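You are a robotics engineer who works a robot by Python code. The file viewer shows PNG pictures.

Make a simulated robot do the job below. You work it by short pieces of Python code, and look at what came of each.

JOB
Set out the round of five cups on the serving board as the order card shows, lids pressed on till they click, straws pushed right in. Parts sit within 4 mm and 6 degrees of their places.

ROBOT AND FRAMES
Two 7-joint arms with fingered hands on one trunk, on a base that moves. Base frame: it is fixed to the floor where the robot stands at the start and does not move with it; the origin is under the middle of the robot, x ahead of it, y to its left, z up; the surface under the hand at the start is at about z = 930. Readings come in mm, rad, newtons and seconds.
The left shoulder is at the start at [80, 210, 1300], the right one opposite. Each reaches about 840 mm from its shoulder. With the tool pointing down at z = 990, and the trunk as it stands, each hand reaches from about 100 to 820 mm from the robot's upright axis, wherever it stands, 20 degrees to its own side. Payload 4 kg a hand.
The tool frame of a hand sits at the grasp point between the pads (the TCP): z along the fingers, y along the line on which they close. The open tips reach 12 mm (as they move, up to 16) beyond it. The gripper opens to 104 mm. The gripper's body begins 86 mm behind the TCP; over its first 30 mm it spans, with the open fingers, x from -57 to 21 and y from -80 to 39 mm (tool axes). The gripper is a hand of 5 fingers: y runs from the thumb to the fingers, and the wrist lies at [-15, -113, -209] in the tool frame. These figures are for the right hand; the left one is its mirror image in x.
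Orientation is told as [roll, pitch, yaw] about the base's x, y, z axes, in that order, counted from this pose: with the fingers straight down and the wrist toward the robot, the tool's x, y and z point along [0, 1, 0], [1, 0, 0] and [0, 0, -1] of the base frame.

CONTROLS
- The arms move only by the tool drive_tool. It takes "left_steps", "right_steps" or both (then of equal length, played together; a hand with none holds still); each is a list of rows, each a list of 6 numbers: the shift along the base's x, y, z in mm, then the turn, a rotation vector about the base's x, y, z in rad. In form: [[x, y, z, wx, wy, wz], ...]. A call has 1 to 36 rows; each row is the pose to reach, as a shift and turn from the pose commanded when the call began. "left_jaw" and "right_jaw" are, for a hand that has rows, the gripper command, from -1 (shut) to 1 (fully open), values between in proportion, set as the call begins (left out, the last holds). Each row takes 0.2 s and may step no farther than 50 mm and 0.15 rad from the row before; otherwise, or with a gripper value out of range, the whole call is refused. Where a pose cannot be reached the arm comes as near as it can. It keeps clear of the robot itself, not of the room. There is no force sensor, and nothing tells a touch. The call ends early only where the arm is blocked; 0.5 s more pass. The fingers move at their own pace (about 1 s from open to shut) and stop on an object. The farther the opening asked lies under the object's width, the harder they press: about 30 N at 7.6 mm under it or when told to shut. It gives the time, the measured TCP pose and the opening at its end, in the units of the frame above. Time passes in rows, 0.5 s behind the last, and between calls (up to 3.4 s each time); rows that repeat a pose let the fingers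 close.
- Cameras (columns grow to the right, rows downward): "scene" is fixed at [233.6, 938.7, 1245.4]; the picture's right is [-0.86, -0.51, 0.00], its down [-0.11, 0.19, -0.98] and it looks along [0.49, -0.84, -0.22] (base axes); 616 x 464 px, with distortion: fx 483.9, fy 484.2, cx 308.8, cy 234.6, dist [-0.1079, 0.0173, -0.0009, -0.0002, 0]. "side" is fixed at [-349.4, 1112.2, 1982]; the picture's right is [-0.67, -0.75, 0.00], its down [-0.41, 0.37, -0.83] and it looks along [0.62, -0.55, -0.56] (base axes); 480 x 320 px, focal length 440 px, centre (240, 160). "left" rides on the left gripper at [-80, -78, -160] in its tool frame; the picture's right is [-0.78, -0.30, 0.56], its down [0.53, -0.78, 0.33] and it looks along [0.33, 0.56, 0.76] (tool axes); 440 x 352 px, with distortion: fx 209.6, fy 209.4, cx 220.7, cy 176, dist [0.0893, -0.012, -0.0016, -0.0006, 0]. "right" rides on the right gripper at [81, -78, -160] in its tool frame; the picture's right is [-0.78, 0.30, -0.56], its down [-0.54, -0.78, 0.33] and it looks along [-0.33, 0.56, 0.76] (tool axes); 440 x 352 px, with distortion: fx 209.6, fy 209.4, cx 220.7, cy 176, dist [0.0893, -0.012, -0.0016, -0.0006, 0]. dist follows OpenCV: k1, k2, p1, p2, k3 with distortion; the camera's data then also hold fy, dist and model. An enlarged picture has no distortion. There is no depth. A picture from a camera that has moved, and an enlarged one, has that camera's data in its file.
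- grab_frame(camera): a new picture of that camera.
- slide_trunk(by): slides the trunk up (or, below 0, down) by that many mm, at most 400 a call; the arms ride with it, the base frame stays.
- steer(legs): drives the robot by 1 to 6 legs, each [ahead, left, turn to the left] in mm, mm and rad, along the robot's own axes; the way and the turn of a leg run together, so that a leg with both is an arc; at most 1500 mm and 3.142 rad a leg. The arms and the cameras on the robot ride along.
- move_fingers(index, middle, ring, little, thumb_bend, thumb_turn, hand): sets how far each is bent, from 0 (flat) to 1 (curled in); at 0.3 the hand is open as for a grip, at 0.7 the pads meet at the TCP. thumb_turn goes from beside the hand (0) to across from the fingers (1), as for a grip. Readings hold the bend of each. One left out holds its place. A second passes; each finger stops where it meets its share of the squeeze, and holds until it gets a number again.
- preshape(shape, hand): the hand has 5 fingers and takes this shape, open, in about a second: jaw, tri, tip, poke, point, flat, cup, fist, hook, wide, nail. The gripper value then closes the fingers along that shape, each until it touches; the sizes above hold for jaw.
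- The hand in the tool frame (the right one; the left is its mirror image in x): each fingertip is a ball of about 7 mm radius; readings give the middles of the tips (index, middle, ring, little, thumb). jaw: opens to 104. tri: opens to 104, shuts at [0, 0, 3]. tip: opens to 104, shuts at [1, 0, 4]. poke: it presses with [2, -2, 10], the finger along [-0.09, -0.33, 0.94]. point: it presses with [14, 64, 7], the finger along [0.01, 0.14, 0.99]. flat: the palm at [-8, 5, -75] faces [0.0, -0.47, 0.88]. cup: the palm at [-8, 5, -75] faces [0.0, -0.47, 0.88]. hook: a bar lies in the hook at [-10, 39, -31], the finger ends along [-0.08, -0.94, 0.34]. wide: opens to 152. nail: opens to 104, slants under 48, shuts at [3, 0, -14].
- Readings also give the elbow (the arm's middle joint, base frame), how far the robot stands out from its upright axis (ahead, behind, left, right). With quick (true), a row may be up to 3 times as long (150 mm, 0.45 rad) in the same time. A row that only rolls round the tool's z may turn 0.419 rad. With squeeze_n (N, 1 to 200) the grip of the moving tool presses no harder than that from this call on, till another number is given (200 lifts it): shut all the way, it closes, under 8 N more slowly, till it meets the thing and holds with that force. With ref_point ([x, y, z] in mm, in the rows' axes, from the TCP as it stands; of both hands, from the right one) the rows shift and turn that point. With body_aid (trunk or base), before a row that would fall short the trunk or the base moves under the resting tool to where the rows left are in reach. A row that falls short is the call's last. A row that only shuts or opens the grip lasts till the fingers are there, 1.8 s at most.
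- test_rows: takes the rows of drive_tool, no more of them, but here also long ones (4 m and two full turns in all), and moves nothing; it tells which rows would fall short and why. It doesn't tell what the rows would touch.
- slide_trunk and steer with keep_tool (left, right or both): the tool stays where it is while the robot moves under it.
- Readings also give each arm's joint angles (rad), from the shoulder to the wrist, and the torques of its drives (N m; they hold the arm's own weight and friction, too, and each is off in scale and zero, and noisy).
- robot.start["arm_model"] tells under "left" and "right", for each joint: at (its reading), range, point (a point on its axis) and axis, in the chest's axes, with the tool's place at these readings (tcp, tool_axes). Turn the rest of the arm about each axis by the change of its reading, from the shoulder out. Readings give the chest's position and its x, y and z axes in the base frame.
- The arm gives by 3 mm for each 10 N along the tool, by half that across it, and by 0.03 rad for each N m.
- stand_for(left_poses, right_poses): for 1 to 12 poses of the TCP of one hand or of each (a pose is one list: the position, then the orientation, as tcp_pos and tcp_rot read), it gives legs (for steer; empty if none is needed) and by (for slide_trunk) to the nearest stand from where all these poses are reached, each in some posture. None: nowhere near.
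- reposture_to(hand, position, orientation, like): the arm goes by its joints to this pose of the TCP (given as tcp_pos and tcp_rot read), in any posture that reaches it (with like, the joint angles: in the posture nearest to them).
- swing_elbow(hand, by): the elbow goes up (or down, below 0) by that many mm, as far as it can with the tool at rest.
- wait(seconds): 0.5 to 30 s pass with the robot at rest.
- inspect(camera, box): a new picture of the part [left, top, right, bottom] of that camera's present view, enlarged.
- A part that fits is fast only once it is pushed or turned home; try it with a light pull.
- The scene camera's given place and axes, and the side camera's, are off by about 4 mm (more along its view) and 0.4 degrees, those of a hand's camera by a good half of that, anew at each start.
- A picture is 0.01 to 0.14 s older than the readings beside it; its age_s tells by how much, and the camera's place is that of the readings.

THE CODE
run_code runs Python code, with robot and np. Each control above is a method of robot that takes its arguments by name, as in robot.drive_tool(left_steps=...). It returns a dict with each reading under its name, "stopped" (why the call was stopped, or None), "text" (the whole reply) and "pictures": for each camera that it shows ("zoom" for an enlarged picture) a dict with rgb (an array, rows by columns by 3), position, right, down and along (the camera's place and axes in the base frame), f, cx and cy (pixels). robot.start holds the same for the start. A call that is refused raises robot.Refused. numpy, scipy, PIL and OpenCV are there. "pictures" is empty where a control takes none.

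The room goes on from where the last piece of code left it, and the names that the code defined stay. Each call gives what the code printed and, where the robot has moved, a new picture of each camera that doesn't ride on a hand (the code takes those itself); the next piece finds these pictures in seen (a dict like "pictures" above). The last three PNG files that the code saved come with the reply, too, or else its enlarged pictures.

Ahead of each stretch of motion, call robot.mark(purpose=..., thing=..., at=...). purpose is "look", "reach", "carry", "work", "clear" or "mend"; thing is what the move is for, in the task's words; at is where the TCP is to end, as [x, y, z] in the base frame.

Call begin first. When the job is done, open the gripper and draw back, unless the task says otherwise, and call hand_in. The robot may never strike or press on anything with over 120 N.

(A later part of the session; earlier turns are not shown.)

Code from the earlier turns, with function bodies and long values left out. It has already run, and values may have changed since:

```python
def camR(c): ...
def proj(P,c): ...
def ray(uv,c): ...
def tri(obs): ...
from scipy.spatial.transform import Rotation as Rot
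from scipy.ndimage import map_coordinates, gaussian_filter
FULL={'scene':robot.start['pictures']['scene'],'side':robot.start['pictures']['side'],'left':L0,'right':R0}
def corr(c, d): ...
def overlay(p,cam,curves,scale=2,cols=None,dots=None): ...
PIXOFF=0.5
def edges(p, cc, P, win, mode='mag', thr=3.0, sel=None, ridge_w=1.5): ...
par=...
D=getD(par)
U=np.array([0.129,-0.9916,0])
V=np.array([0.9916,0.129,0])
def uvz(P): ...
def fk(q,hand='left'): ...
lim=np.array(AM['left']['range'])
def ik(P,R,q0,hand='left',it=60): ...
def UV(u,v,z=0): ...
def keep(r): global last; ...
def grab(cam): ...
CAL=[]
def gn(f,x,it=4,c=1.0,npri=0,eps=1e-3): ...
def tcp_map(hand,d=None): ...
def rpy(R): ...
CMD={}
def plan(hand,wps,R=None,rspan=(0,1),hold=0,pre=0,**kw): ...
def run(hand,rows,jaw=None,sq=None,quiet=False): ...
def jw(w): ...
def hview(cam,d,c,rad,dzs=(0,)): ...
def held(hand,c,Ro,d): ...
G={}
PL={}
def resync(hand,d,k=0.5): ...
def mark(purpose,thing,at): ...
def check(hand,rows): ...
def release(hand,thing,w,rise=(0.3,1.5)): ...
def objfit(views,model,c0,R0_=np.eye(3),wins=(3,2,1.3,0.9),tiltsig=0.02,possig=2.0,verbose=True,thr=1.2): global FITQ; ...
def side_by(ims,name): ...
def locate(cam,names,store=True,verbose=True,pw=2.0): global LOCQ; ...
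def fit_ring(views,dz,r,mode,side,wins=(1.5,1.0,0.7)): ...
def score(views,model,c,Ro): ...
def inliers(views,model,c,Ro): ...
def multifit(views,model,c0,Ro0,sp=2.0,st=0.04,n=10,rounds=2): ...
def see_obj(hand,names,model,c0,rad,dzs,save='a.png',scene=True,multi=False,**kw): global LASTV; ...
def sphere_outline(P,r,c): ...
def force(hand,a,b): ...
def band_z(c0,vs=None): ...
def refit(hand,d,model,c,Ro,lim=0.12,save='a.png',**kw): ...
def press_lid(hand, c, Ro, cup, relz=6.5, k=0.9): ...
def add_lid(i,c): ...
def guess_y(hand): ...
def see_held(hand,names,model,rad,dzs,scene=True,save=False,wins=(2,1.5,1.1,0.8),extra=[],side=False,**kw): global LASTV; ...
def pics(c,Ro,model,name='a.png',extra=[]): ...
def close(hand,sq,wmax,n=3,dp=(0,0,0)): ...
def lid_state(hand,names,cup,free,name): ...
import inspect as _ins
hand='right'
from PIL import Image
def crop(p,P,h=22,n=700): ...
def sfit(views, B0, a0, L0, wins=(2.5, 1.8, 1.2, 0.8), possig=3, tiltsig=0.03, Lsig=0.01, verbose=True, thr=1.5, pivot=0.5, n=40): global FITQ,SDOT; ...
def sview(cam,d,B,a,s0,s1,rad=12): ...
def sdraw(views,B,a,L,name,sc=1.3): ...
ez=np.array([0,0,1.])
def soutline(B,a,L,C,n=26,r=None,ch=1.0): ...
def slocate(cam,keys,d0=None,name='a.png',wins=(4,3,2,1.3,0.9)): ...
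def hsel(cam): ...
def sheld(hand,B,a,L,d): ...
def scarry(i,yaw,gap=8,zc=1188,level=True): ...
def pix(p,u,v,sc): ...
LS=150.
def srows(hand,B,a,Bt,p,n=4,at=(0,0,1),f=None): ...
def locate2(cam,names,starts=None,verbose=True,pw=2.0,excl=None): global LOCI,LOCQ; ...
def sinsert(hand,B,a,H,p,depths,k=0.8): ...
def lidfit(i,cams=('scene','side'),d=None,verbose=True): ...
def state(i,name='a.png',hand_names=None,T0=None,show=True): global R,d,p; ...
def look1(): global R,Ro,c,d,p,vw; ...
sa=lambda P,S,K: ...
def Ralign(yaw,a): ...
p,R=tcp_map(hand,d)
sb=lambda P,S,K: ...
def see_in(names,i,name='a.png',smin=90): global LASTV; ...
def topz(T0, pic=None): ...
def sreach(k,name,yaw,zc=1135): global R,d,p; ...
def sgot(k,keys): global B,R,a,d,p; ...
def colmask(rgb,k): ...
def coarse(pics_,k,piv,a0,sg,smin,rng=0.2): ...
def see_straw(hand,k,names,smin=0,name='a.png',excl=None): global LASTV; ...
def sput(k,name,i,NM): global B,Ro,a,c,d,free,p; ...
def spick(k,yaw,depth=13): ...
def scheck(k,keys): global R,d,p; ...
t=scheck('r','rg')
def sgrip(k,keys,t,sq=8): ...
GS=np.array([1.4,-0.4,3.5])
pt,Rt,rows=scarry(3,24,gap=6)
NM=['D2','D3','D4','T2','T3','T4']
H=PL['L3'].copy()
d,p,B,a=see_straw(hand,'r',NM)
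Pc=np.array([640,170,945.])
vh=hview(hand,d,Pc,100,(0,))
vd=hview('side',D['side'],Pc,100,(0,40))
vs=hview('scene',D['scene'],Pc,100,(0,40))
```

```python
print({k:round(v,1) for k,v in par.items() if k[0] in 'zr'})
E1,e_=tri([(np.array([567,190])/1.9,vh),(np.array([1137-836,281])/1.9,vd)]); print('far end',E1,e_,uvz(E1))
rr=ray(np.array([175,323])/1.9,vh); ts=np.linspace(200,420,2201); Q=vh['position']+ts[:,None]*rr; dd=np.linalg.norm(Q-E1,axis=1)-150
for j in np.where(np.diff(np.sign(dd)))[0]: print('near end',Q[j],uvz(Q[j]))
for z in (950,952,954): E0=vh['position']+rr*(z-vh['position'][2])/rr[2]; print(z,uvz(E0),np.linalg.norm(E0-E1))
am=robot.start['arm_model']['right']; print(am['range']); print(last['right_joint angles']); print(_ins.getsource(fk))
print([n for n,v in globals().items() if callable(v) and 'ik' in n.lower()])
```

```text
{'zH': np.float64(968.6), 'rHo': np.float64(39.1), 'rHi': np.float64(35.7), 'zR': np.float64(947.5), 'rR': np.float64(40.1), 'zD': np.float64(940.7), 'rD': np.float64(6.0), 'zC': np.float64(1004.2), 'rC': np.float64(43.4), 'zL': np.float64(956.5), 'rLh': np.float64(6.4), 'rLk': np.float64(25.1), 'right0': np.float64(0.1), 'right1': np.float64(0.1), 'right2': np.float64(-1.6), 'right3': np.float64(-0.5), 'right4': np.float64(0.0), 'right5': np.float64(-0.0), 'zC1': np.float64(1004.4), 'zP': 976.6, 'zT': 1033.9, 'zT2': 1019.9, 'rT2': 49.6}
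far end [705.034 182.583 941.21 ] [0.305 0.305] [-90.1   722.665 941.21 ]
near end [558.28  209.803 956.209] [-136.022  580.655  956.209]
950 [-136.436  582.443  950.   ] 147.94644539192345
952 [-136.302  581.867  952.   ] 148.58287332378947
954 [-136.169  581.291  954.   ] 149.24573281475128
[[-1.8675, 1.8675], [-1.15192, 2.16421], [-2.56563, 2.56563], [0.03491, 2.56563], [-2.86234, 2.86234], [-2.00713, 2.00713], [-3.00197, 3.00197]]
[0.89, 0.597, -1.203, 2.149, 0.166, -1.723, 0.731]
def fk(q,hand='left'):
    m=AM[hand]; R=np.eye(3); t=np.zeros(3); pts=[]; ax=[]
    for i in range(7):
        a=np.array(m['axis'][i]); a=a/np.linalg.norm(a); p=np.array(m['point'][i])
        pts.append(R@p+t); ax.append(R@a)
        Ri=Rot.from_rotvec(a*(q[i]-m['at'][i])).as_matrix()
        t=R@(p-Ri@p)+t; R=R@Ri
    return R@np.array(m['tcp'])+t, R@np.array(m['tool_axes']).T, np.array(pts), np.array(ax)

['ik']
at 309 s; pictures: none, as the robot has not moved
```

```python
E0=np.array([558.28,209.8,956.2]); a0=(E1-E0)/np.linalg.norm(E1-E0)
vw=[(sview(hand,d,E0,a0,-5,155,10),lambda P,S,K:(S<20)|(S>98)),(sview('side',D['side'],E0,a0,100,155,10),lambda P,S,K:(S>128))]
def sfit3(views,B0,a0,wins=(2,1.5,1.1,0.8),n=60):
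    x=np.zeros(6)
    def pose(x): return B0+x[:3],Rot.from_rotvec(x[3:]*.01).apply(a0),LS
    for w in wins:
        ms=[]
        for p_,selF in views:
            P,S,K,ok=soutline(*pose(x),p_['position'],n); ppm=p_['f']/((P.mean(0)-p_['position'])@camR(p_)[2])
            i,M,N=edges(p_,p_,P,max(w*ppm,1.5),'mag',3,ok&selF(P,S,K))
            if len(i): ms.append((p_,i,M,N,ppm))
        f=lambda x: np.concatenate([x[:3]/2,x[3:]/2]+[np.sum((proj(soutline(*pose(x),p_['position'],n)[0][i],p_)-M)*N,1)/ppm/0.3 for p_,i,M,N,ppm in ms])
        x,res_=gn(f,x,3,max(1,w),6)
    B,a,L=pose(x); print('  ends',B.round(2),(B+a*L).round(2),'uvz',uvz(B).round(1),uvz(B+a*L).round(1),'n',len(res_),'med %.2f'%(np.median(np.abs(res_[6:]))*.3)); return B,a
RB,Ra=sfit3(vw,E0,a0); sdraw(vw,RB,Ra,LS,'a.png',1.9)
print('yaw of straw rel V',np.degrees(np.arctan2(-Ra@np.r_[U[:2],0],Ra@np.r_[V[:2],0])),'slope',np.degrees(np.arcsin(Ra[2])))
print(last['chest position'],last['chest axes'])
```

```text
  ends [557.46 209.3  958.94] [704.13 183.04 941.68] uvz [-135.6  579.8  958.9] [-90.7 721.8 941.7] n 93 med 0.06
yaw of straw rel V -17.563802591755525 slope -6.607613006682998
[113.0, -21.2, 1430.8] [[0.7286, 0.685, -0.0016], [-0.685, 0.7286, -0.0003], [0.001, 0.0013, 1.0]]
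at 309 s; pictures: a.png
```

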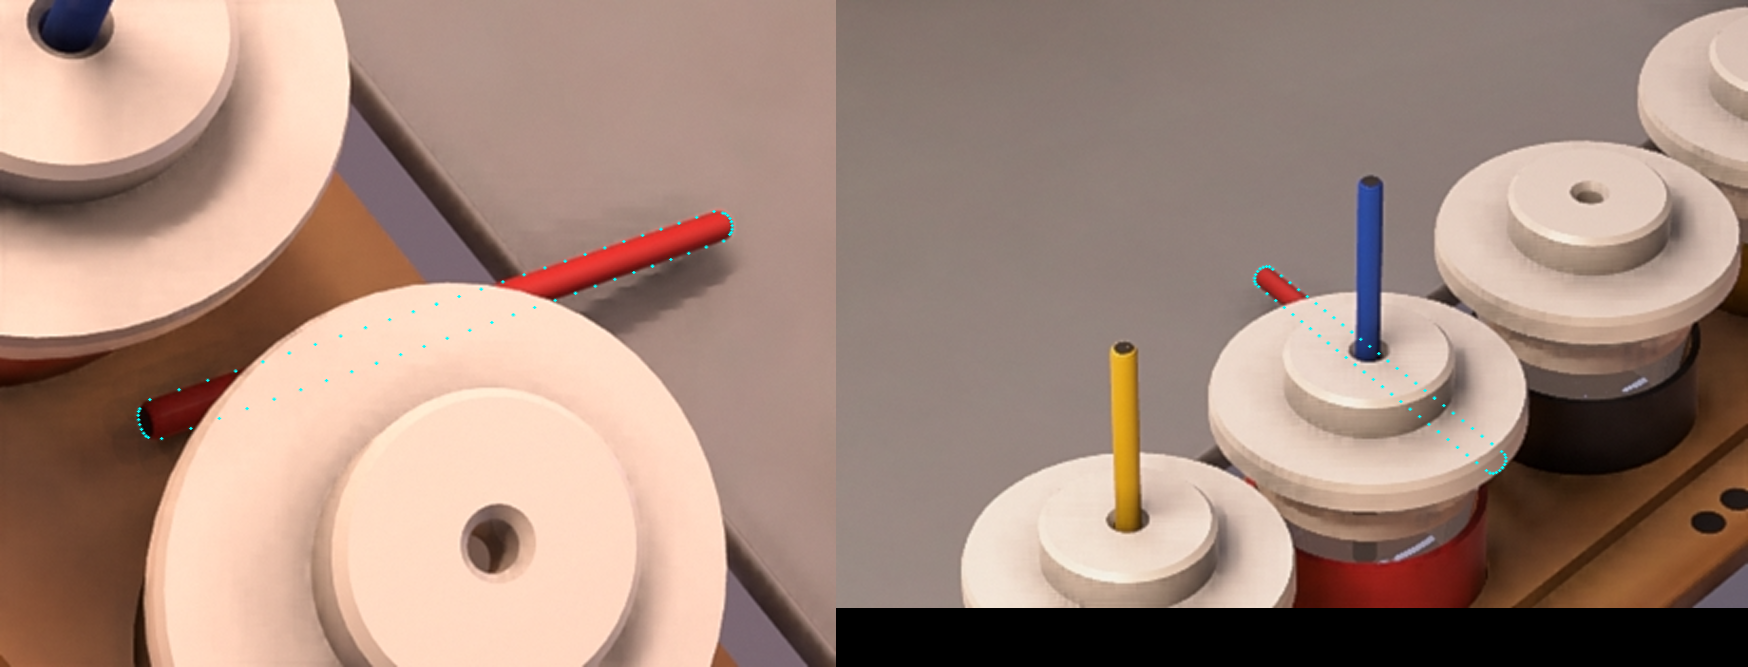

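```python
CH=np.array(last['chest position']); CA=np.array(last['chest axes']); limR=np.array(am['range']); q_now=np.array(last['right_joint angles'])
def tochest(P,R): return CA@(P-CH),CA@R
p_,R_,_,_=fk(q_now,'right'); print(CH+CA.T@p_,last['right_tcp_pos'])
def ikR(P,R,q0,it=80):
    global lim
    old=lim; lim=limR
    try: q,e,pts=ik(*tochest(P,R),q0,'right',it)
    finally: lim=old
    p2,R2,pts,_=fk(q,'right'); er=np.linalg.norm(Rot.from_matrix(CA@R@R2.T).as_rotvec())
    return q,e,er,CH+pts@CA
def best_ik(P,R,n=12):
    rng=np.random.default_rng(0); out=[]
    for j in range(n):
        q0=q_now if j==0 else rng.uniform(limR[:,0],limR[:,1])*0.8
        q,e,er,pts=ikR(P,R,q0)
        if e<1 and er<0.01: out.append((np.min(np.minimum(q-limR[:,0],limR[:,1]-q)),q,pts))
    return sorted(out,key=lambda o:-o[0])
Gp=RB+Ra*(150-18)
def Rfrom(x,z): x=x/np.linalg.norm(x); z=z-x*(z@x); z/=np.linalg.norm(z); return np.stack([x,np.cross(z,x),z],1)
Vv=np.r_[V[:2],0]; Uv=np.r_[U[:2],0]
for nm,sg in (('N',1),('P',-1)):
    Rp=Rfrom(sg*Ra,-ez); o=best_ik(Gp,Rp); print(nm,'pick',[(round(m,2),q.round(2),uvz(pts[3]).round()) for m,q,pts in o[:2]])
    for az in (-60,-30,0,30,60,90,120):
        zt=np.cos(np.radians(az))*Vv-np.sin(np.radians(az))*Uv; Ri=Rfrom(sg*ez,zt); res=[]
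        for z in (1175,1081):
            o=best_ik(np.r_[PL['L3'][:2],z],Ri,5); res.append((round(o[0][0],2),o[0][1].round(1),uvz(o[0][2][3]).round()) if o else None)
        print('  az',az,res)
```

```text
[ 572.06   149.182 1178.389] [574.4, 152.7, 1175.5]
N pick []
  az -60 [None, None]
  az -30 [(np.float64(0.08), array([-1. ,  1.1,  1.7,  0.7,  0.5,  1.9,  0.5]), array([-100.,  261., 1287.])), None]
  az 0 [(np.float64(0.37), array([-1.5,  0.5,  1.2,  1.3,  1.1,  1.6,  0.1]), array([  53.,  206., 1165.])), (np.float64(0.42), array([-1.4,  0.6,  1.4,  0.9,  0.9,  1.6,  0.4]), array([  27.,  206., 1177.]))]
  az 30 [(np.float64(0.61), array([ 0.9, -0.5, -1.1,  1.7,  1. ,  0.9,  0.2]), array([ 134.,  133., 1179.])), (np.float64(0.57), array([-0.5, -0.1, -0.2,  1.4,  1.5,  1.4,  0.3]), array([ 210.,  275., 1135.]))]
  az 60 [(np.float64(0.64), array([-0.6, -0.5,  0.2,  1.9,  1.5,  0.7,  0.2]), array([ 308.,  239., 1174.])), (np.float64(0.75), array([-0.2, -0.4, -0. ,  1.6,  0.9,  0.6,  0.7]), array([ 266.,  207., 1163.]))]
  az 90 [(np.float64(0.71), array([ 0.8, -0.3, -0.3,  1.9,  1.5, -0.9, -0.1]), array([ 144.,  175., 1156.])), (np.float64(0.85), array([ 0.7, -0.3, -0.2,  1.5,  1.8, -0.9, -0.5]), array([ 152.,  188., 1150.]))]
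  az 120 [(np.float64(0.59), array([ 0.9,  0.1, -0.3,  1.5,  1.6, -1.4,  0. ]), array([ 169.,  296., 1130.])), (np.float64(0.59), array([ 0.9,  0.1, -0.3,  1.2,  1.6, -1.4, -0.3]), array([ 171.,  302., 1131.]))]
P pick [(np.float64(0.89), array([ 0.73,  0.65, -0.9 ,  0.93,  1.07, -1.  , -0.86]), array([ 196.,  464., 1185.])), (np.float64(0.89), array([ 0.78,  0.7 , -1.05,  0.93,  1.16, -0.95, -0.83]), array([ 208.,  474., 1195.]))]
  az -60 [(np.float64(0.41), array([-1.4,  1.3,  2.2,  1.3, -0.2,  1.1, -2.4]), array([ -98.,  162., 1360.])), (np.float64(0.53), array([-1.3,  1. ,  2. ,  1. ,  0. ,  1.2, -2.4]), array([ -69.,  184., 1273.]))]
  az -30 [(np.float64(0.51), array([ 1. ,  0.3, -2. ,  1.8, -1.3, -1.5, -0.1]), array([ 211.,  369., 1144.])), (np.float64(0.5), array([ 1. ,  0.3, -2. ,  1.5, -1.3, -1.5,  0.2]), array([ 210.,  373., 1145.]))]
  az 0 [(np.float64(0.55), array([ 0.4, -0.5, -0.4,  2. , -0.2,  0. , -1.6]), array([ 212.,  137., 1180.])), (np.float64(0.72), array([ 0. , -0.4, -0.2,  1.7,  0.4,  0.3, -2.1]), array([ 245.,  177., 1167.]))]
  az 30 [(np.float64(0.35), array([-1.1, -0.8,  0.8,  2. , -0. ,  0.2, -1. ]), array([ 386.,  324., 1233.])), (np.float64(0.53), array([-1. , -0.6,  0.7,  1.7, -0.2,  0.5, -1. ]), array([ 351.,  295., 1197.]))]
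  az 60 [(np.float64(0.6), array([-1.3, -0.5,  1.4,  1.7, -1.1,  1.2,  0. ]), array([ 308.,  322., 1170.])), (np.float64(0.57), array([-1.3, -0.5,  1.3,  1.4, -1. ,  1.2, -0.3]), array([ 296.,  324., 1164.]))]
  az 90 [(np.float64(0.46), array([ 1.3,  1. , -1.7,  1.2, -0.5,  1.6, -0.3]), array([ 324.,  484., 1263.])), (np.float64(0.36), array([ 1.1,  0.8, -1.7,  0.9, -0.6,  1.6, -0.5]), array([ 285.,  485., 1233.]))]
  az 120 [None, None]
at 309 s; pictures: none, as the robot has not moved
```

```python
resync(hand,d)
GT=np.array([0.3,-0.8,3.3])
Rp=Rfrom(-Ra,-ez); pp=Gp-Rp@GT; print(pp,uvz(pp),np.degrees(rpy(Rp)))
hov=pp+[0,0,17]
rows=plan(hand,[np.r_[hov[:2],1120],hov],Rp,rspan=(0.0,0.7),rad=70,vend=6); print(np.array([uvz(CMD[hand][0]+r_[:3]) for r_ in rows]).round()); check(hand,rows)
mark('mend','red straw',pp)
r=keep(robot.preshape(shape='tri',hand='right'))
run(hand,rows,jaw=jw(28)); print(last['right_fingertips'])
grab('right'); Image.fromarray(FULL['right']['rgb']).resize((1100,880),Image.LANCZOS).save('a.png')
```

```text
map tcp [ 572.98  151.62 1175.76] rpy deg [ 1.69 -4.65 31.33] off cmd [-2.16 -1.26  0.61] [ 0.02 -0.07 -0.02]
[687.341 186.861 946.999] [-96.624 705.673 946.999] [ 6.608 -0.    79.848]
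[[ -78.  593. 1174.]
 [ -79.  603. 1169.]
 [ -82.  619. 1161.]
 [ -86.  641. 1150.]
 [ -90.  667. 1136.]
 [ -93.  687. 1114.]
 [ -96.  700. 1089.]
 [ -97.  705. 1064.]
 [ -97.  706. 1041.]
 [ -97.  706. 1021.]
 [ -97.  706. 1004.]
 [ -97.  706.  990.]
 [ -97.  706.  979.]
 [ -97.  706.  971.]
 [ -97.  706.  966.]
 [ -97.  706.  964.]]
t 314.1 rows 16 stop None tcp [688.4, 187.0, 961.6] err [ 1.059  0.139 -2.399] rot [0.12, 0.004, 1.396] w 25.6 elbow uvz [ 216.  481. 1199.]
[[9.4, 21.1, 4.1], [-9.6, 21.5, 4.4], [-25.1, -7.4, -55.5], [-36.5, -8.5, -61.9], [0.9, -21.9, 3.2]]
at 314 s; pictures: scene, side, a.png
```

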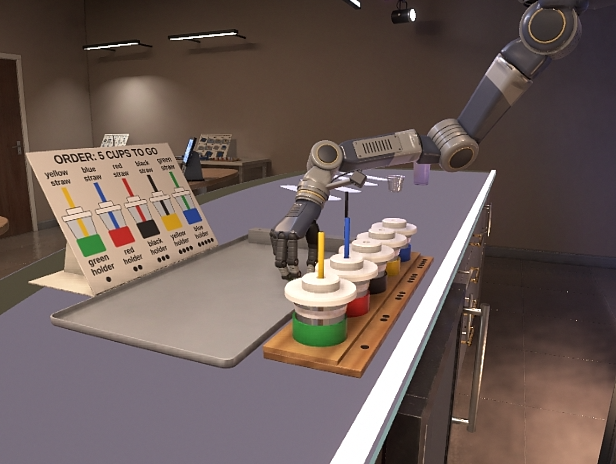

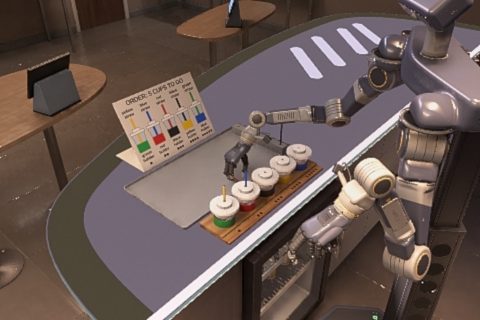

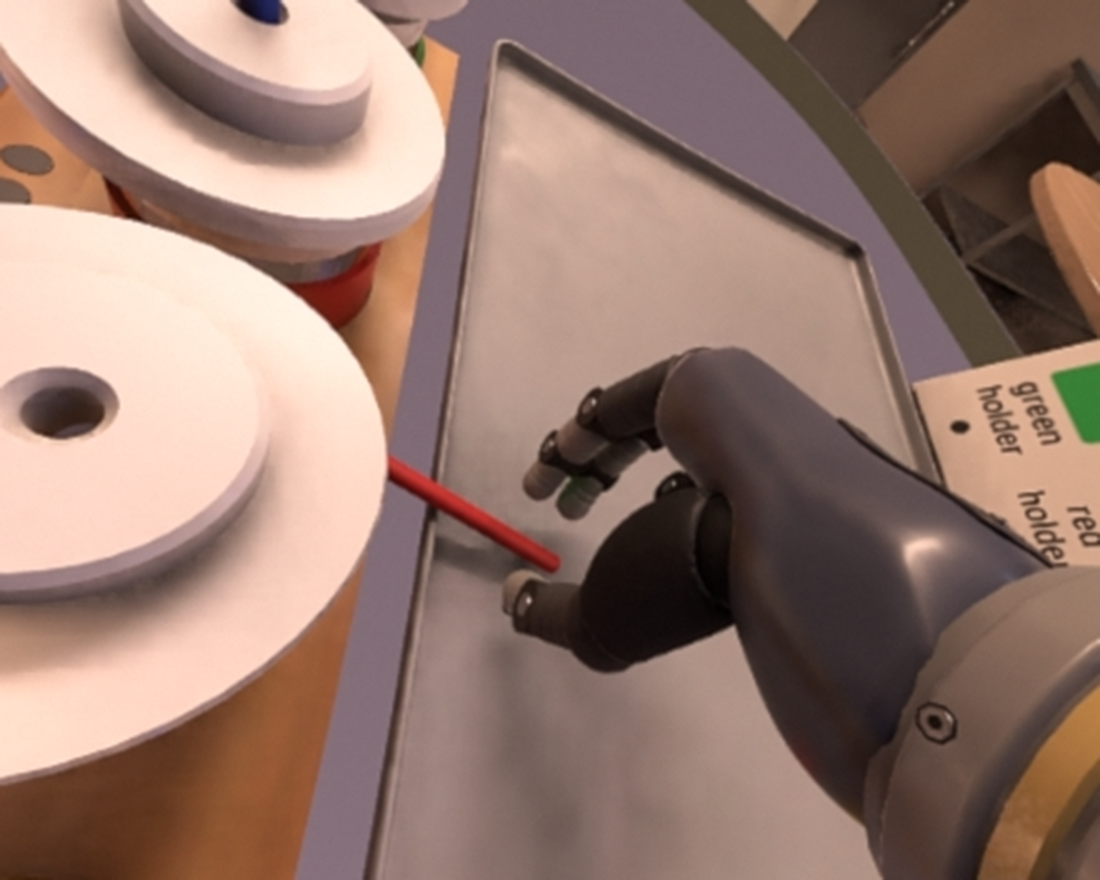

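```python
vw_old=vw
d=locate2(hand,['T2','T3','D2']); p,R=tcp_map(hand,d); print(p,uvz(p))
side_by([overlay(corr(LOCI[j][0],d),None,[it[1] for it in LOCI],1.3) for j in (0,3)],'b.png')
vn=(sview(hand,d,RB,Ra,70,158,14),lambda P,S,K:(S>88))
RB,Ra=sfit3(vw_old+[vn],RB,Ra); sdraw(vw_old+[vn],RB,Ra,LS,'a.png',1.3)
Gp=RB+Ra*(150-18); print('grip point in tool',R.T@(Gp-p),'axis',R.T@Ra)
```

```text
locate right ['D2', 'T2', 'T3'] n 152 med 0.08 d [-2.12 -0.7  -6.51] [-0.01  0.06  0.05]
[688.453 185.062 961.517] [-94.697 706.543 961.517]
  ends [557.38 209.26 959.44] [704.03 183.12 941.83] uvz [-135.6  579.7  959.4] [-90.8 721.7 941.8] n 148 med 0.08
grip point in tool [ 0.05   0.858 17.709] axis [-1.    -0.002 -0.004]
at 314 s; pictures: b.png, a.png
```

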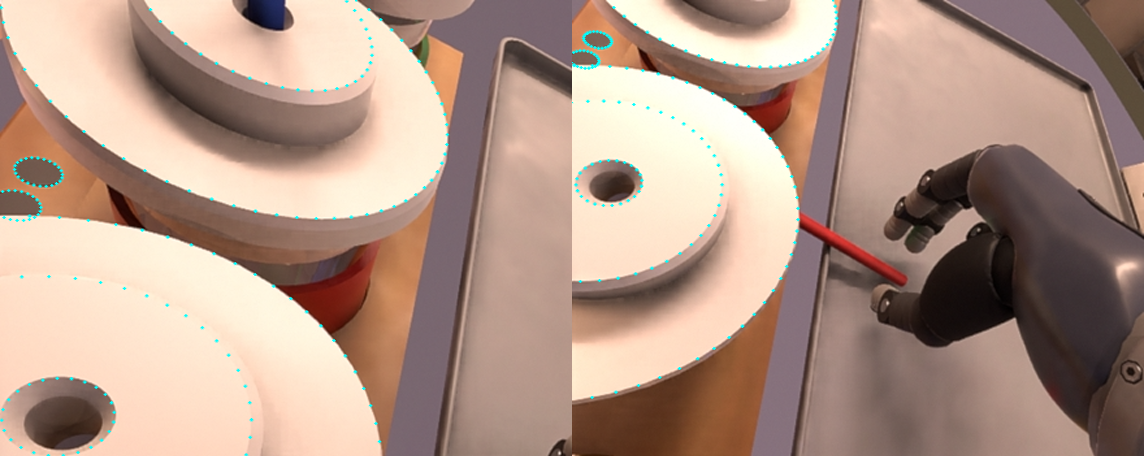

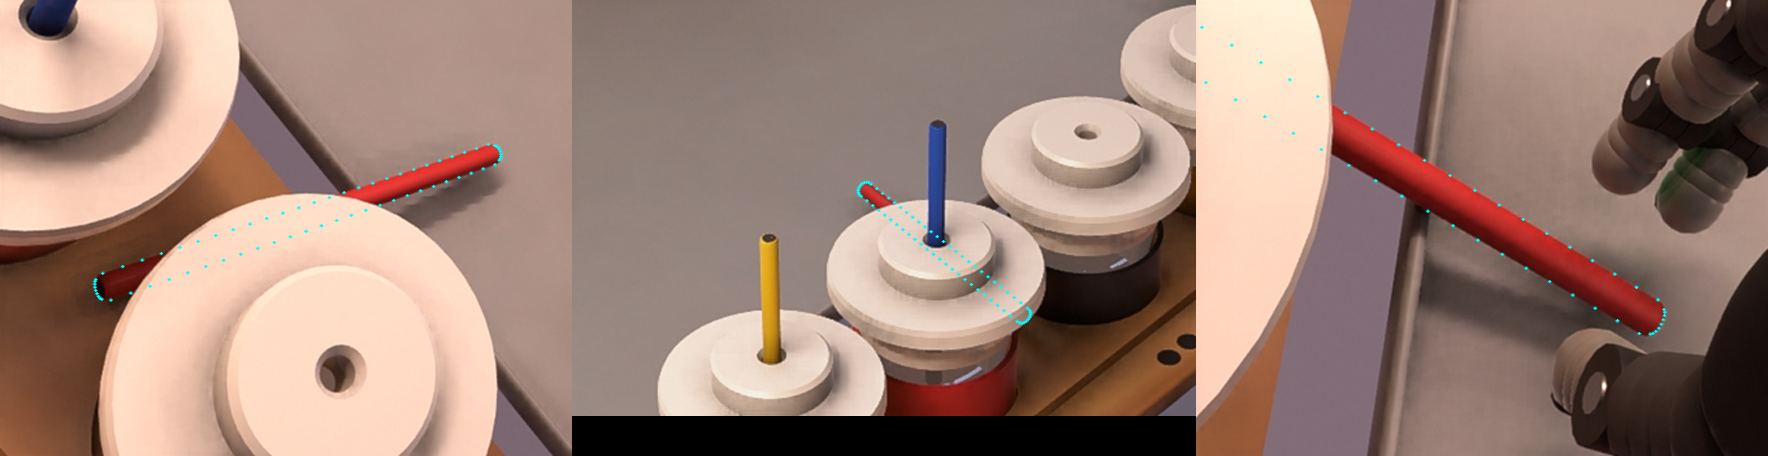

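```python
GT=np.array([0.0,-0.8,3.5])
e=Gp-(p+R@GT); print(e); run(hand,[[float(q) for q in np.r_[e*f,0,0,0]] for f in (0.45,0.85,1.0)])
d=locate2(hand,['T2','T3','D2']); p,R=tcp_map(hand,d); print(p)
vn=(sview(hand,d,RB,Ra,70,158,14),lambda P,S,K:(S>88)); sdraw([vn],RB,Ra,LS,'a.png',2); print('grip point in tool',R.T@(Gp-p),'axis',R.T@Ra)
```

```text
[ -1.461   1.913 -14.102]
t 315.1 rows 3 stop None tcp [686.6, 189.7, 947.6] err [ 0.72   0.926 -2.297] rot [0.12, 0.004, 1.396] w 25.6 elbow uvz [ 214.  477. 1195.]
  locate right ['D2', 'T2', 'T3'] n 130 med 0.07 d [-2.72 -1.06 -5.29] [-0.06 -0.02  0.01]
[686.766 187.529 948.486]
grip point in tool [-0.445 -1.308  4.525] axis [-1.    -0.002 -0.003]
at 315 s; pictures: scene, side, a.png
```

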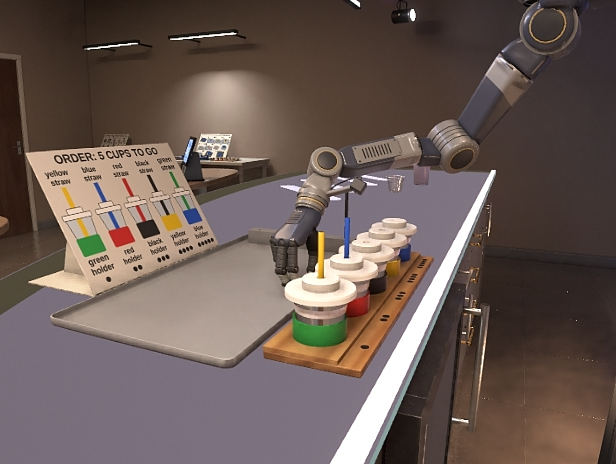

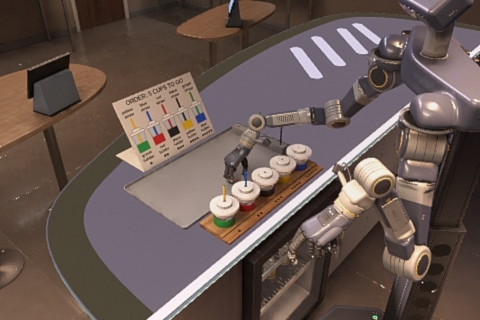

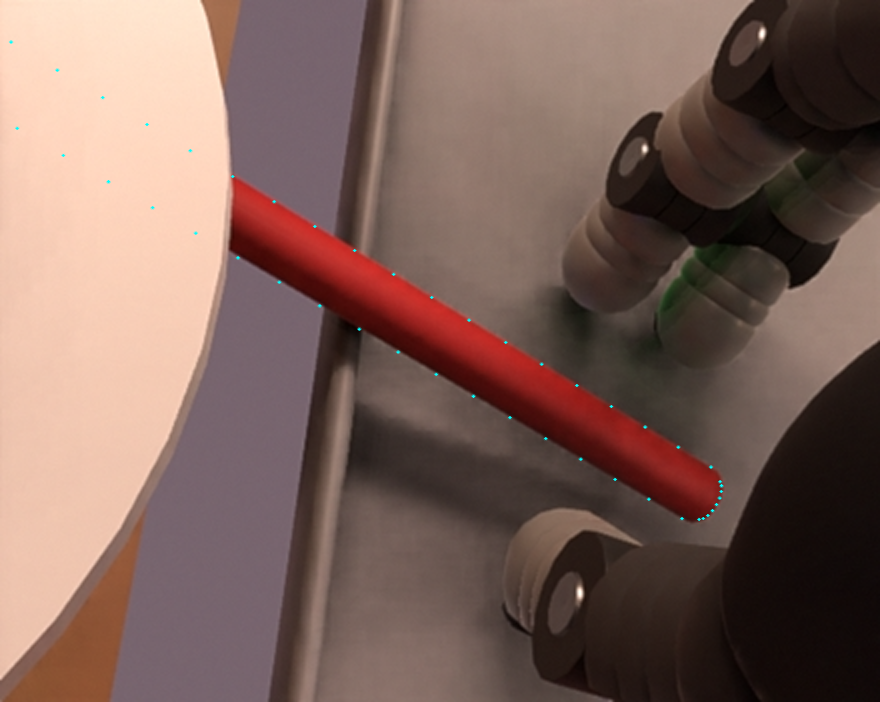

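```python
r=close(hand,5,9,n=4,dp=(0,-0.3,-1.1))
d=locate2(hand,['T2','T3','D2']); p,R=tcp_map(hand,d); print(p)
vn=(sview(hand,d,RB,Ra,70,158,14),lambda P,S,K:(S>88)); sdraw([vn],RB,Ra,LS,'a.png',2); print('grip point in tool',R.T@(Gp-p),'axis',R.T@Ra)
grab('side'); sdraw([(sview('side',D['side'],RB,Ra,100,160,20),0)],RB,Ra,LS,'b.png',2)
```

```text
t 316.4 rows 4 stop None tcp [688.1, 189.4, 947.3] err [ 2.22   0.926 -1.497] rot [0.12, 0.004, 1.396] w 1.1 elbow uvz [ 214.  477. 1195.]
  tips [[9.4, 7.3, 4.8], [-7.6, 7.6, 5.0], [-25.3, -7.3, -57.6], [-36.1, -7.5, -63.5], [-0.3, -11.0, 2.9]]
  locate right ['D2', 'T2', 'T3'] n 127 med 0.07 d [-1.48 -1.67 -5.69] [-0.03  0.04  0.01]
[687.069 187.334 947.368]
grip point in tool [ 0.019 -1.169  3.455] axis [-1.    -0.002 -0.004]
at 316 s; pictures: scene, side, a.png, b.png
```

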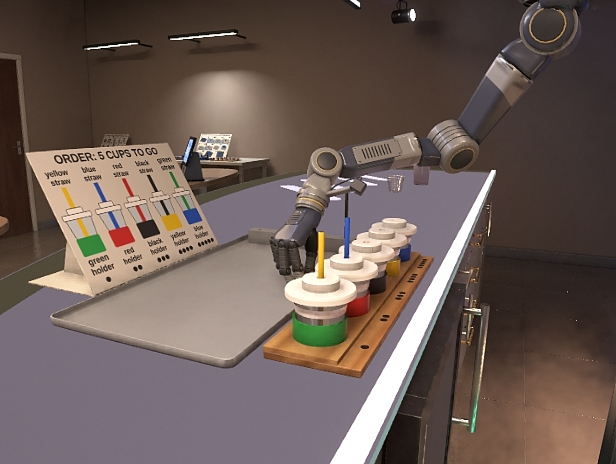

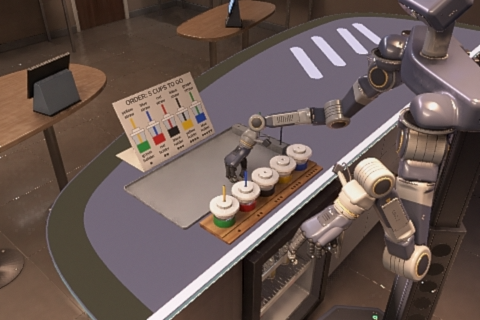

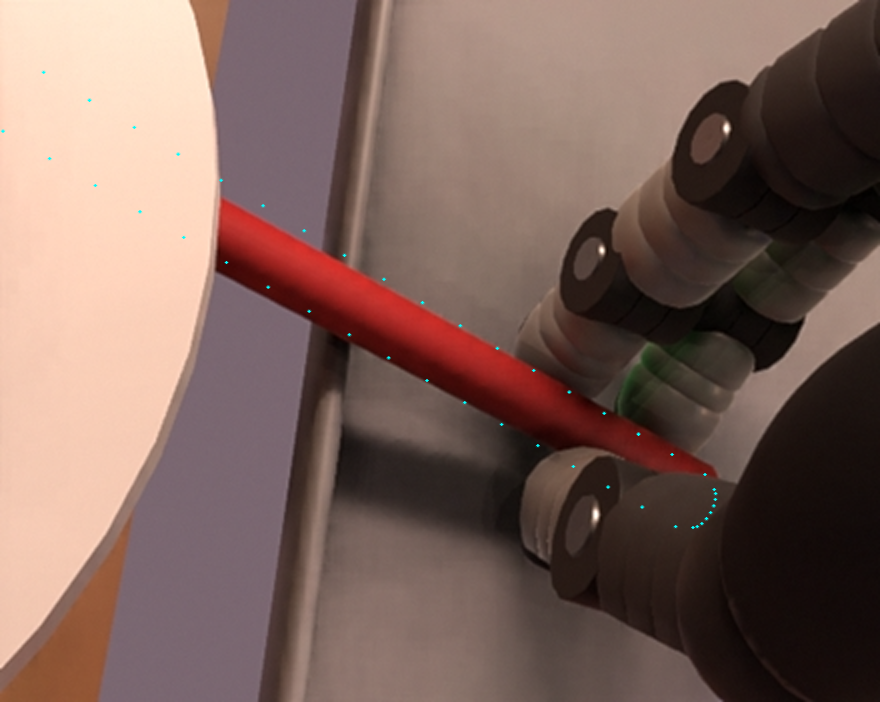

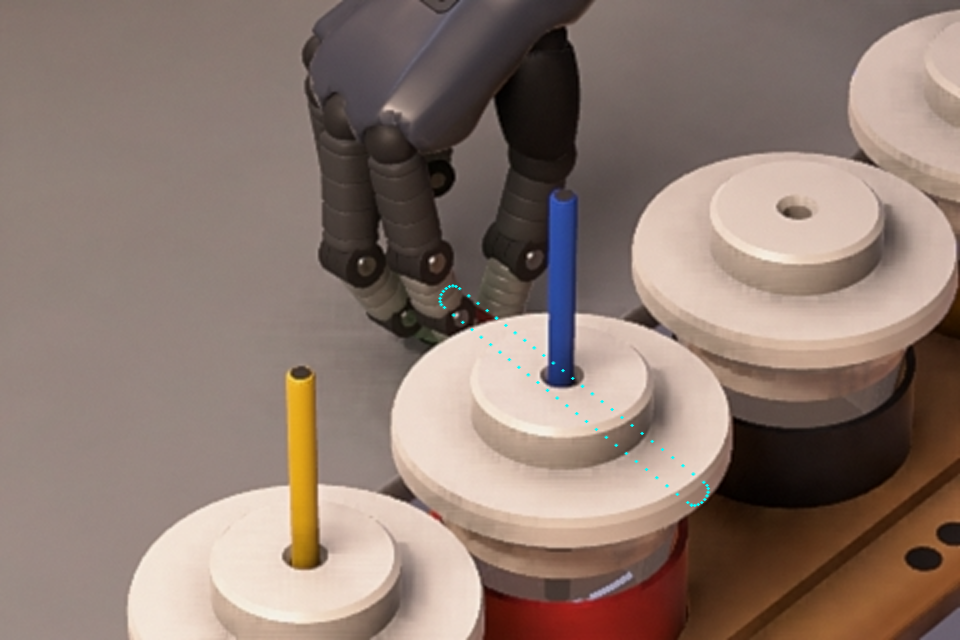

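```python
resync(hand,d)
hd=Ra*[1,1,0]; hd/=np.linalg.norm(hd); yt=R[:,1]; p0=CMD[hand][0]
rows=plan(hand,[p0+hd*8+yt*3+[0,0,6],p0+hd*92+yt*3+[0,0,14],p0+hd*105+[0,0,55]],None,rad=[6,18],acc=8,vend=8,vmax=25); print(np.array(rows)[:,:3].round()); check(hand,rows)
run(hand,rows); print(last['right_fingertips'])
d=CAL[-1]['d']; grab(hand); p,R=tcp_map(hand,d); G[hand]=(np.array([132,-6,3.5]),np.array([-1,0.04,0.])/np.hypot(1,.04))
B0=p+R@G[hand][0]; a0=R@G[hand][1]; grab('scene'); grab('side')
vw=[(sview(hand,d,B0,a0,-5,155,14),lambda P,S,K:(S<115)),(sview('scene',D['scene'],B0,a0,-5,155,14),lambda P,S,K:(S<110)),(sview('side',D['side'],B0,a0,-5,155,14),lambda P,S,K:(S<110))]
sdraw(vw,B0,a0,LS,'a.png',1.25)
```

```text
map tcp [687.07 187.33 947.37] rpy deg [ 6.95  0.09 80.02] off cmd [ 1.19 -1.14 -1.43] [-0.03  0.36  0.17]
[[  3.   1.   2.]
 [ 13.   1.   6.]
 [ 30.  -2.   8.]
 [ 53.  -6.  10.]
 [ 75. -10.  13.]
 [ 93. -14.  24.]
 [ 99. -17.  41.]
 [102. -18.  51.]
 [103. -18.  55.]]
t 319.1 rows 9 stop None tcp [790.1, 170.1, 1001.8] err [ 0.255  0.623 -1.282] rot [0.12, 0.004, 1.398] w 1.6 elbow uvz [ 183.  540. 1256.]
[[8.6, 7.1, 4.6], [-9.0, 8.6, 4.2], [-24.3, -4.0, -63.9], [-37.5, -5.9, -69.6], [0.0, -12.0, 3.5]]
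at 319 s; pictures: scene, side, a.png
```

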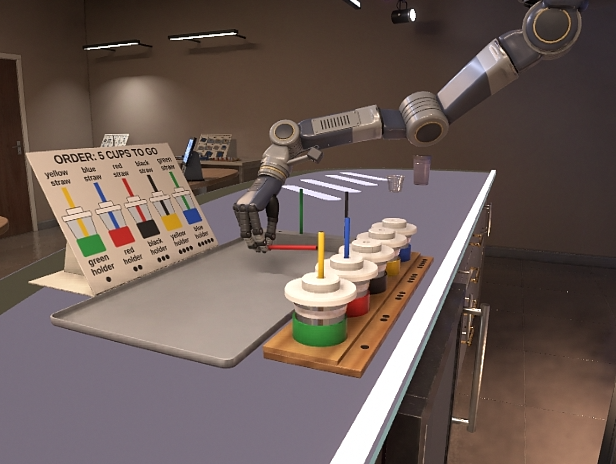

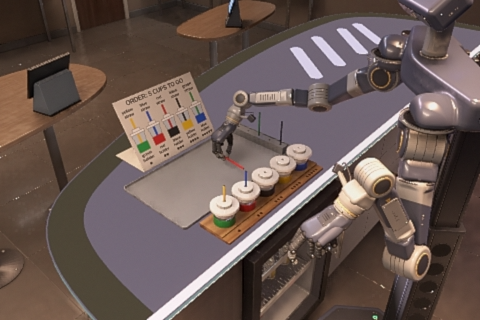

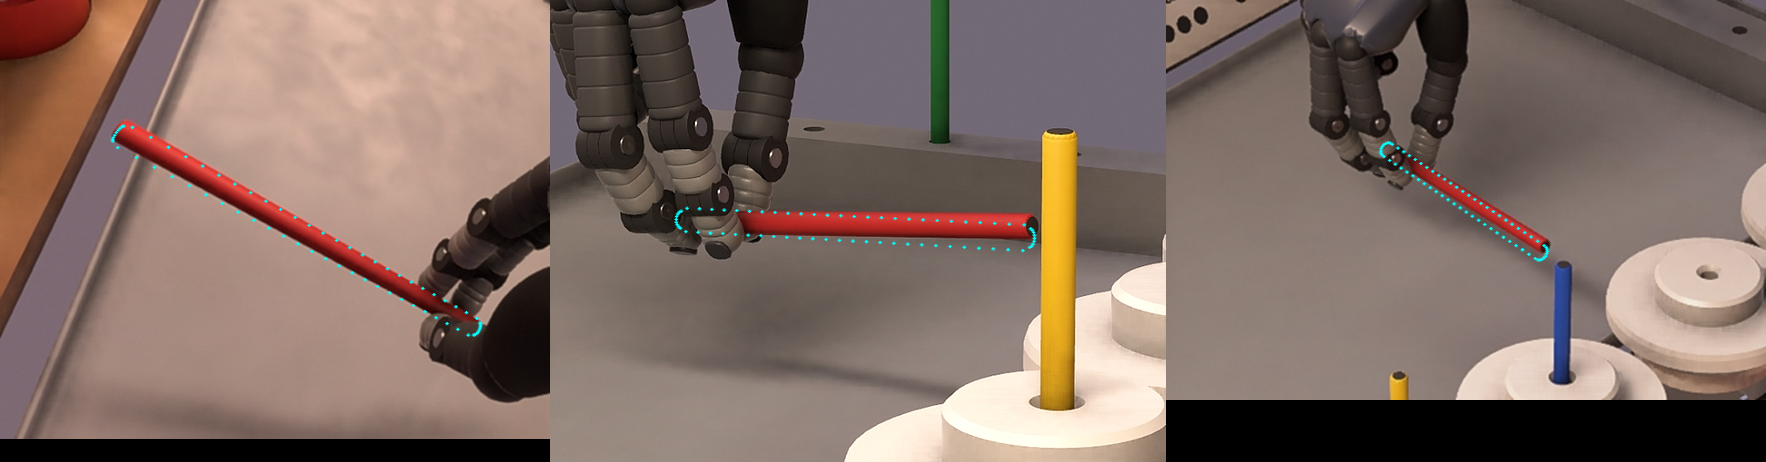

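```python
def coarse(pics_,k,piv,a0,sg,smin,rng=0.2):
    ms=[colmask(q['rgb'],k) for q in pics_]; S=np.linspace(smin+3,sg-45,14); cen=np.zeros(2)
    f1=np.cross(a0,[0.3,1,0.1]); f1/=np.linalg.norm(f1); f2=np.cross(a0,f1)
    for st,rg in ((0.01,rng),(0.002,0.012)):
        g=np.arange(-rg,rg+1e-9,st); X,Y=np.meshgrid(g+cen[0],g+cen[1]); A=a0+np.outer(X.ravel(),f1)+np.outer(Y.ravel(),f2); A/=np.linalg.norm(A,axis=1)[:,None]
        P=piv+A[:,None,:]*(S-sg)[None,:,None]; sc=0
        for q,m in zip(pics_,ms):
            e1=np.cross(a0,piv-q['position']); e1/=np.linalg.norm(e1)
            for off,w in ((0,1),(-2.8,1),(2.8,1),(-5.5,-0.7),(5.5,-0.7)):
                uv=proj((P+off*e1).reshape(-1,3),q); sc=sc+w*map_coordinates(m,[uv[:,1]-PIXOFF,uv[:,0]-PIXOFF],order=1).reshape(len(A),-1).mean(1)
        j=np.argmax(sc); cen=np.array([X.ravel()[j],Y.ravel()[j]])
    print('  coarse',A[j].round(3),'score %.2f of %d'%(sc[j],3*len(ms))); assert sc[j]>3,'straw not found'; return A[j]
piv=p+R@np.array([0,-1,3.5]); a1=coarse([q for q,_ in vw],'r',piv,a0,132,0)
B,a=sfit3(vw,piv-a1*132,a1); sheld(hand,B,a,LS,d); sdraw(vw,B,a,LS,'a.png',1.25)
def Rins(az):
    zt=np.cos(np.radians(az))*Vv-np.sin(np.radians(az))*Uv; R_=Rfrom(-ez,zt); ax=R_@G[hand][1]
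    return Rot.from_rotvec(np.cross(ax,ez)).as_matrix()@R_
H=PL['L3'].copy()
for az in (-15,0,12):
    Rt=Rins(az); pt=H+[0,0,7]-Rt@G[hand][0]; p0=CMD[hand][0]; u0,v0,_=uvz(p0)
    rows=plan(hand,[UV(u0-3,v0-5,1120),UV(-75,700,1188),np.r_[pt[:2],1188],pt],Rt,rspan=(0.03,0.68),rad=[60,60,14],vend=6,acc=8,vmax=30)
    print(az,len(rows),robot.test_rows(right_steps=rows)['text'].split('\n')[0])
    allrows=rows+[[*(np.array(rows[-1][:3])-[0,0,z]),*rows[-1][3:]] for z in (45,92)]
    q=np.array(last['right_joint angles'])
    for j,r_ in enumerate(allrows):
        P_=p0+r_[:3]; R_=Rot.from_rotvec(r_[3:]).as_matrix()@CMD[hand][1]; q,e,er,pts=ikR(P_,R_,q,30)
        if j%3==0 or j>=len(rows)-1: print('   tcp',uvz(P_).round(),'tip',uvz(P_+R_@G[hand][0]).round(),'cam',uvz(P_+R_@[81,-78,-160]).round(),'wrist',uvz(pts[5]).round(),'elbow',uvz(pts[3]).round(),q.round(1),round(e,1))
```

```text
coarse [ 0.979 -0.13  -0.155] score 8.72 of 9
  ends [ 660.48  187.36 1018.8 ] [807.5  168.01 996.18] uvz [-100.6  679.1 1018.8] [-62.4 822.4 996.2] n 280 med 0.22
  tip in tool [131.98  -6.37  -0.23] axis [-0.999  0.043  0.03 ] top in tool [-17.82   0.06   4.21]
-15 26 every row is in reach
   tcp [ -66.  805. 1005.] tip [-100.  678. 1021.] cam [ -10.  723. 1174.] wrist [  54.  809. 1211.] elbow [ 179.  539. 1257.] [ 0.6  1.  -0.9  0.5  1.3 -1.1 -1.1] 0.0
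   tcp [ -67.  804. 1029.] tip [-100.  676. 1029.] cam [ -16.  703. 1189.] wrist [  47.  784. 1238.] elbow [ 199.  525. 1241.] [ 0.7  0.9 -0.9  0.8  1.2 -1.1 -0.9] 0.0
   tcp [ -68.  801. 1078.] tip [-100.  681. 1031.] cam [ -31.  650. 1197.] wrist [  26.  708. 1276.] elbow [ 228.  494. 1215.] [ 0.9  0.8 -1.   1.3  0.8 -1.  -0.7] 0.0
   tcp [ -70.  779. 1127.] tip [ -94.  688. 1035.] cam [ -43.  593. 1182.] wrist [   4.  614. 1283.] elbow [ 220.  437. 1173.] [ 0.9  0.6 -1.   1.6  0.2 -0.9 -0.6] 0.0
   tcp [ -73.  737. 1162.] tip [ -85.  690. 1039.] cam [ -47.  544. 1143.] wrist [ -12.  523. 1249.] elbow [ 186.  329. 1133.] [ 0.8  0.2 -1.   1.8 -0.4 -0.7 -0.7] 0.0
   tcp [ -76.  687. 1183.] tip [ -74.  690. 1051.] cam [ -45.  515. 1094.] wrist [ -20.  455. 1187.] elbow [ 168.  225. 1138.] [ 0.7 -0.2 -0.8  1.8 -1.6 -0.3 -0.1] 0.0
   tcp [ -78.  633. 1188.] tip [ -77.  637. 1056.] cam [ -47.  462. 1099.] wrist [ -23.  402. 1192.] elbow [ 195.  199. 1148.] [ 0.4 -0.3 -0.7  1.9 -1.7 -0.4 -0.1] 0.0
   tcp [ -80.  595. 1188.] tip [ -79.  599. 1056.] cam [ -49.  424. 1099.] wrist [ -24.  364. 1192.] elbow [ 227.  204. 1152.] [ 0.1 -0.3 -0.5  1.9 -1.7 -0.6 -0. ] 0.0
   tcp [ -81.  585. 1175.] tip [ -79.  589. 1042.] cam [ -50.  414. 1086.] wrist [ -25.  354. 1179.] elbow [ 244.  223. 1151.] [-0.2 -0.3 -0.4  1.9 -1.7 -0.7  0. ] 0.0
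   tcp [ -81.  585. 1173.] tip [ -79.  589. 1041.] cam [ -50.  414. 1084.] wrist [ -25.  354. 1177.] elbow [ 247.  228. 1150.] [-0.2 -0.3 -0.3  1.9 -1.7 -0.8  0. ] 0.0
   tcp [ -81.  585. 1128.] tip [-79. 589. 996.] cam [ -50.  414. 1039.] wrist [ -25.  354. 1132.] elbow [ 252.  238. 1150.] [-0.3 -0.3 -0.2  1.7 -1.8 -0.8  0.2] 0.0
   tcp [ -81.  585. 1081.] tip [-79. 589. 949.] cam [-50. 414. 992.] wrist [ -25.  354. 1085.] elbow [ 251.  252. 1147.] [-0.5 -0.3 -0.1  1.6 -1.9 -0.9  0.4] 0.0
0 26 every row is in reach
   tcp [ -66.  805. 1005.] tip [-100.  678. 1021.] cam [ -10.  723. 1174.] wrist [  54.  809. 1211.] elbow [ 179.  539. 1257.] [ 0.6  1.  -0.9  0.5  1.3 -1.1 -1.1] 0.0
   tcp [ -67.  804. 1029.] tip [ -99.  676. 1030.] cam [ -12.  704. 1188.] wrist [  50.  785. 1236.] elbow [ 199.  524. 1241.] [ 0.7  0.9 -0.9  0.8  1.2 -1.1 -1. ] 0.0
   tcp [ -68.  801. 1078.] tip [ -94.  680. 1031.] cam [ -15.  652. 1193.] wrist [  41.  712. 1271.] elbow [ 230.  486. 1210.] [ 0.9  0.8 -1.   1.2  0.9 -1.  -0.8] 0.0
   tcp [ -70.  779. 1128.] tip [ -87.  686. 1035.] cam [ -14.  598. 1177.] wrist [  35.  625. 1276.] elbow [ 222.  418. 1164.] [ 1.   0.5 -1.   1.6  0.4 -0.9 -0.9] 0.0
   tcp [ -73.  737. 1162.] tip [ -80.  688. 1040.] cam [  -9.  553. 1139.] wrist [  34.  540. 1243.] elbow [ 180.  302. 1131.] [ 1.   0.1 -0.9  1.8  0.2 -0.6 -1.4] 0.0
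   tcp [ -75.  686. 1183.] tip [ -75.  690. 1051.] cam [  -1.  529. 1094.] wrist [  38.  477. 1187.] elbow [ 212.  236. 1140.] [-0.1 -0.2  0.1  1.9  0.5 -0.  -2.1] 0.0
   tcp [ -78.  633. 1188.] tip [ -77.  637. 1056.] cam [  -3.  476. 1099.] wrist [  36.  424. 1192.] elbow [ 214.  184. 1156.] [ 0.2 -0.4 -0.3  2.  -0.1 -0.  -1.6] 0.0
   tcp [ -79.  595. 1188.] tip [ -79.  599. 1056.] cam [  -5.  438. 1099.] wrist [  34.  386. 1192.] elbow [ 210.  142. 1176.] [ 0.4 -0.5 -0.4  2.  -0.3  0.1 -1.4] 0.0
   tcp [ -80.  585. 1175.] tip [ -79.  589. 1042.] cam [  -5.  428. 1086.] wrist [  34.  376. 1178.] elbow [ 204.  128. 1184.] [ 0.4 -0.5 -0.5  2.  -0.4  0.1 -1.4] 0.0
   tcp [ -80.  585. 1173.] tip [ -79.  589. 1041.] cam [  -5.  428. 1084.] wrist [  34.  376. 1177.] elbow [ 203.  127. 1185.] [ 0.4 -0.6 -0.5  2.  -0.5  0.1 -1.3] 0.0
   tcp [ -80.  585. 1128.] tip [-79. 589. 996.] cam [  -5.  428. 1039.] wrist [  34.  376. 1132.] elbow [ 193.  126. 1184.] [ 0.5 -0.5 -0.5  1.8 -0.5  0.3 -1.3] 0.0
   tcp [ -80.  585. 1081.] tip [-79. 589. 949.] cam [ -5. 428. 992.] wrist [  34.  376. 1085.] elbow [ 182.  131. 1179.] [ 0.6 -0.5 -0.5  1.6 -0.4  0.4 -1.4] 0.0
12 27 every row is in reach
   tcp [ -66.  805. 1005.] tip [-100.  678. 1021.] cam [ -10.  723. 1174.] wrist [  54.  809. 1211.] elbow [ 179.  539. 1257.] [ 0.6  1.  -0.9  0.5  1.3 -1.1 -1.1] 0.0
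   tcp [ -67.  804. 1027.] tip [ -97.  676. 1030.] cam [ -10.  706. 1187.] wrist [  53.  789. 1233.] elbow [ 197.  525. 1241.] [ 0.7  0.9 -0.9  0.8  1.2 -1.1 -1. ] 0.0
   tcp [ -68.  801. 1073.] tip [ -90.  678. 1031.] cam [  -4.  659. 1191.] wrist [  53.  725. 1264.] elbow [ 228.  487. 1209.] [ 0.9  0.8 -0.9  1.2  1.  -1.  -1. ] 0.0
   tcp [ -70.  783. 1122.] tip [ -82.  684. 1035.] cam [   6.  611. 1177.] wrist [  57.  647. 1271.] elbow [ 226.  422. 1166.] [ 1.   0.5 -0.9  1.5  0.7 -0.9 -1.2] 0.0
   tcp [ -72.  744. 1158.] tip [ -77.  687. 1039.] cam [  17.  571. 1143.] wrist [  66.  571. 1246.] elbow [ 188.  321. 1133.] [ 1.   0.2 -0.8  1.8  0.7 -0.7 -1.7] 0.0
   tcp [ -75.  697. 1180.] tip [ -75.  690. 1048.] cam [  28.  550. 1102.] wrist [  77.  514. 1197.] elbow [ 165.  233. 1137.] [ 0.7 -0.1 -0.4  1.8  1.3 -0.5 -2.8] 0.0
   tcp [ -77.  645. 1188.] tip [ -77.  649. 1056.] cam [  29.  506. 1099.] wrist [  78.  464. 1192.] elbow [ 209.  196. 1151.] [ 0.2 -0.3 -0.   1.9  1.5 -0.4 -3. ] 2.1
   tcp [ -78.  603. 1188.] tip [ -78.  607. 1056.] cam [  27.  465. 1099.] wrist [  76.  422. 1193.] elbow [ 203.  150. 1171.] [ 0.4 -0.5 -0.2  2.   1.6 -0.4 -3. ] 8.1
   tcp [ -79.  585. 1178.] tip [ -79.  589. 1046.] cam [  27.  447. 1089.] wrist [  75.  403. 1184.] elbow [ 156.  113. 1191.] [ 0.7 -0.6 -0.4  2.   1.6 -0.6 -3. ] 13.6
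   tcp [ -79.  585. 1173.] tip [ -79.  589. 1041.] cam [  27.  447. 1084.] wrist [  75.  402. 1179.] elbow [ 145.  110. 1194.] [ 0.8 -0.6 -0.4  2.   1.6 -0.6 -3. ] 14.7
   tcp [ -79.  585. 1128.] tip [-79. 589. 996.] cam [  27.  447. 1039.] wrist [  73.  401. 1137.] elbow [  82.  109. 1209.] [ 1.1 -0.7 -0.5  1.9  1.6 -0.9 -3. ] 21.7
   tcp [ -79.  585. 1081.] tip [-79. 589. 949.] cam [ 27. 447. 992.] wrist [  72.  399. 1093.] elbow [  47.  124. 1212.] [ 1.3 -0.7 -0.5  1.7  1.6 -1.  -3. ] 27.2
at 319 s; pictures: scene, side, a.png
```

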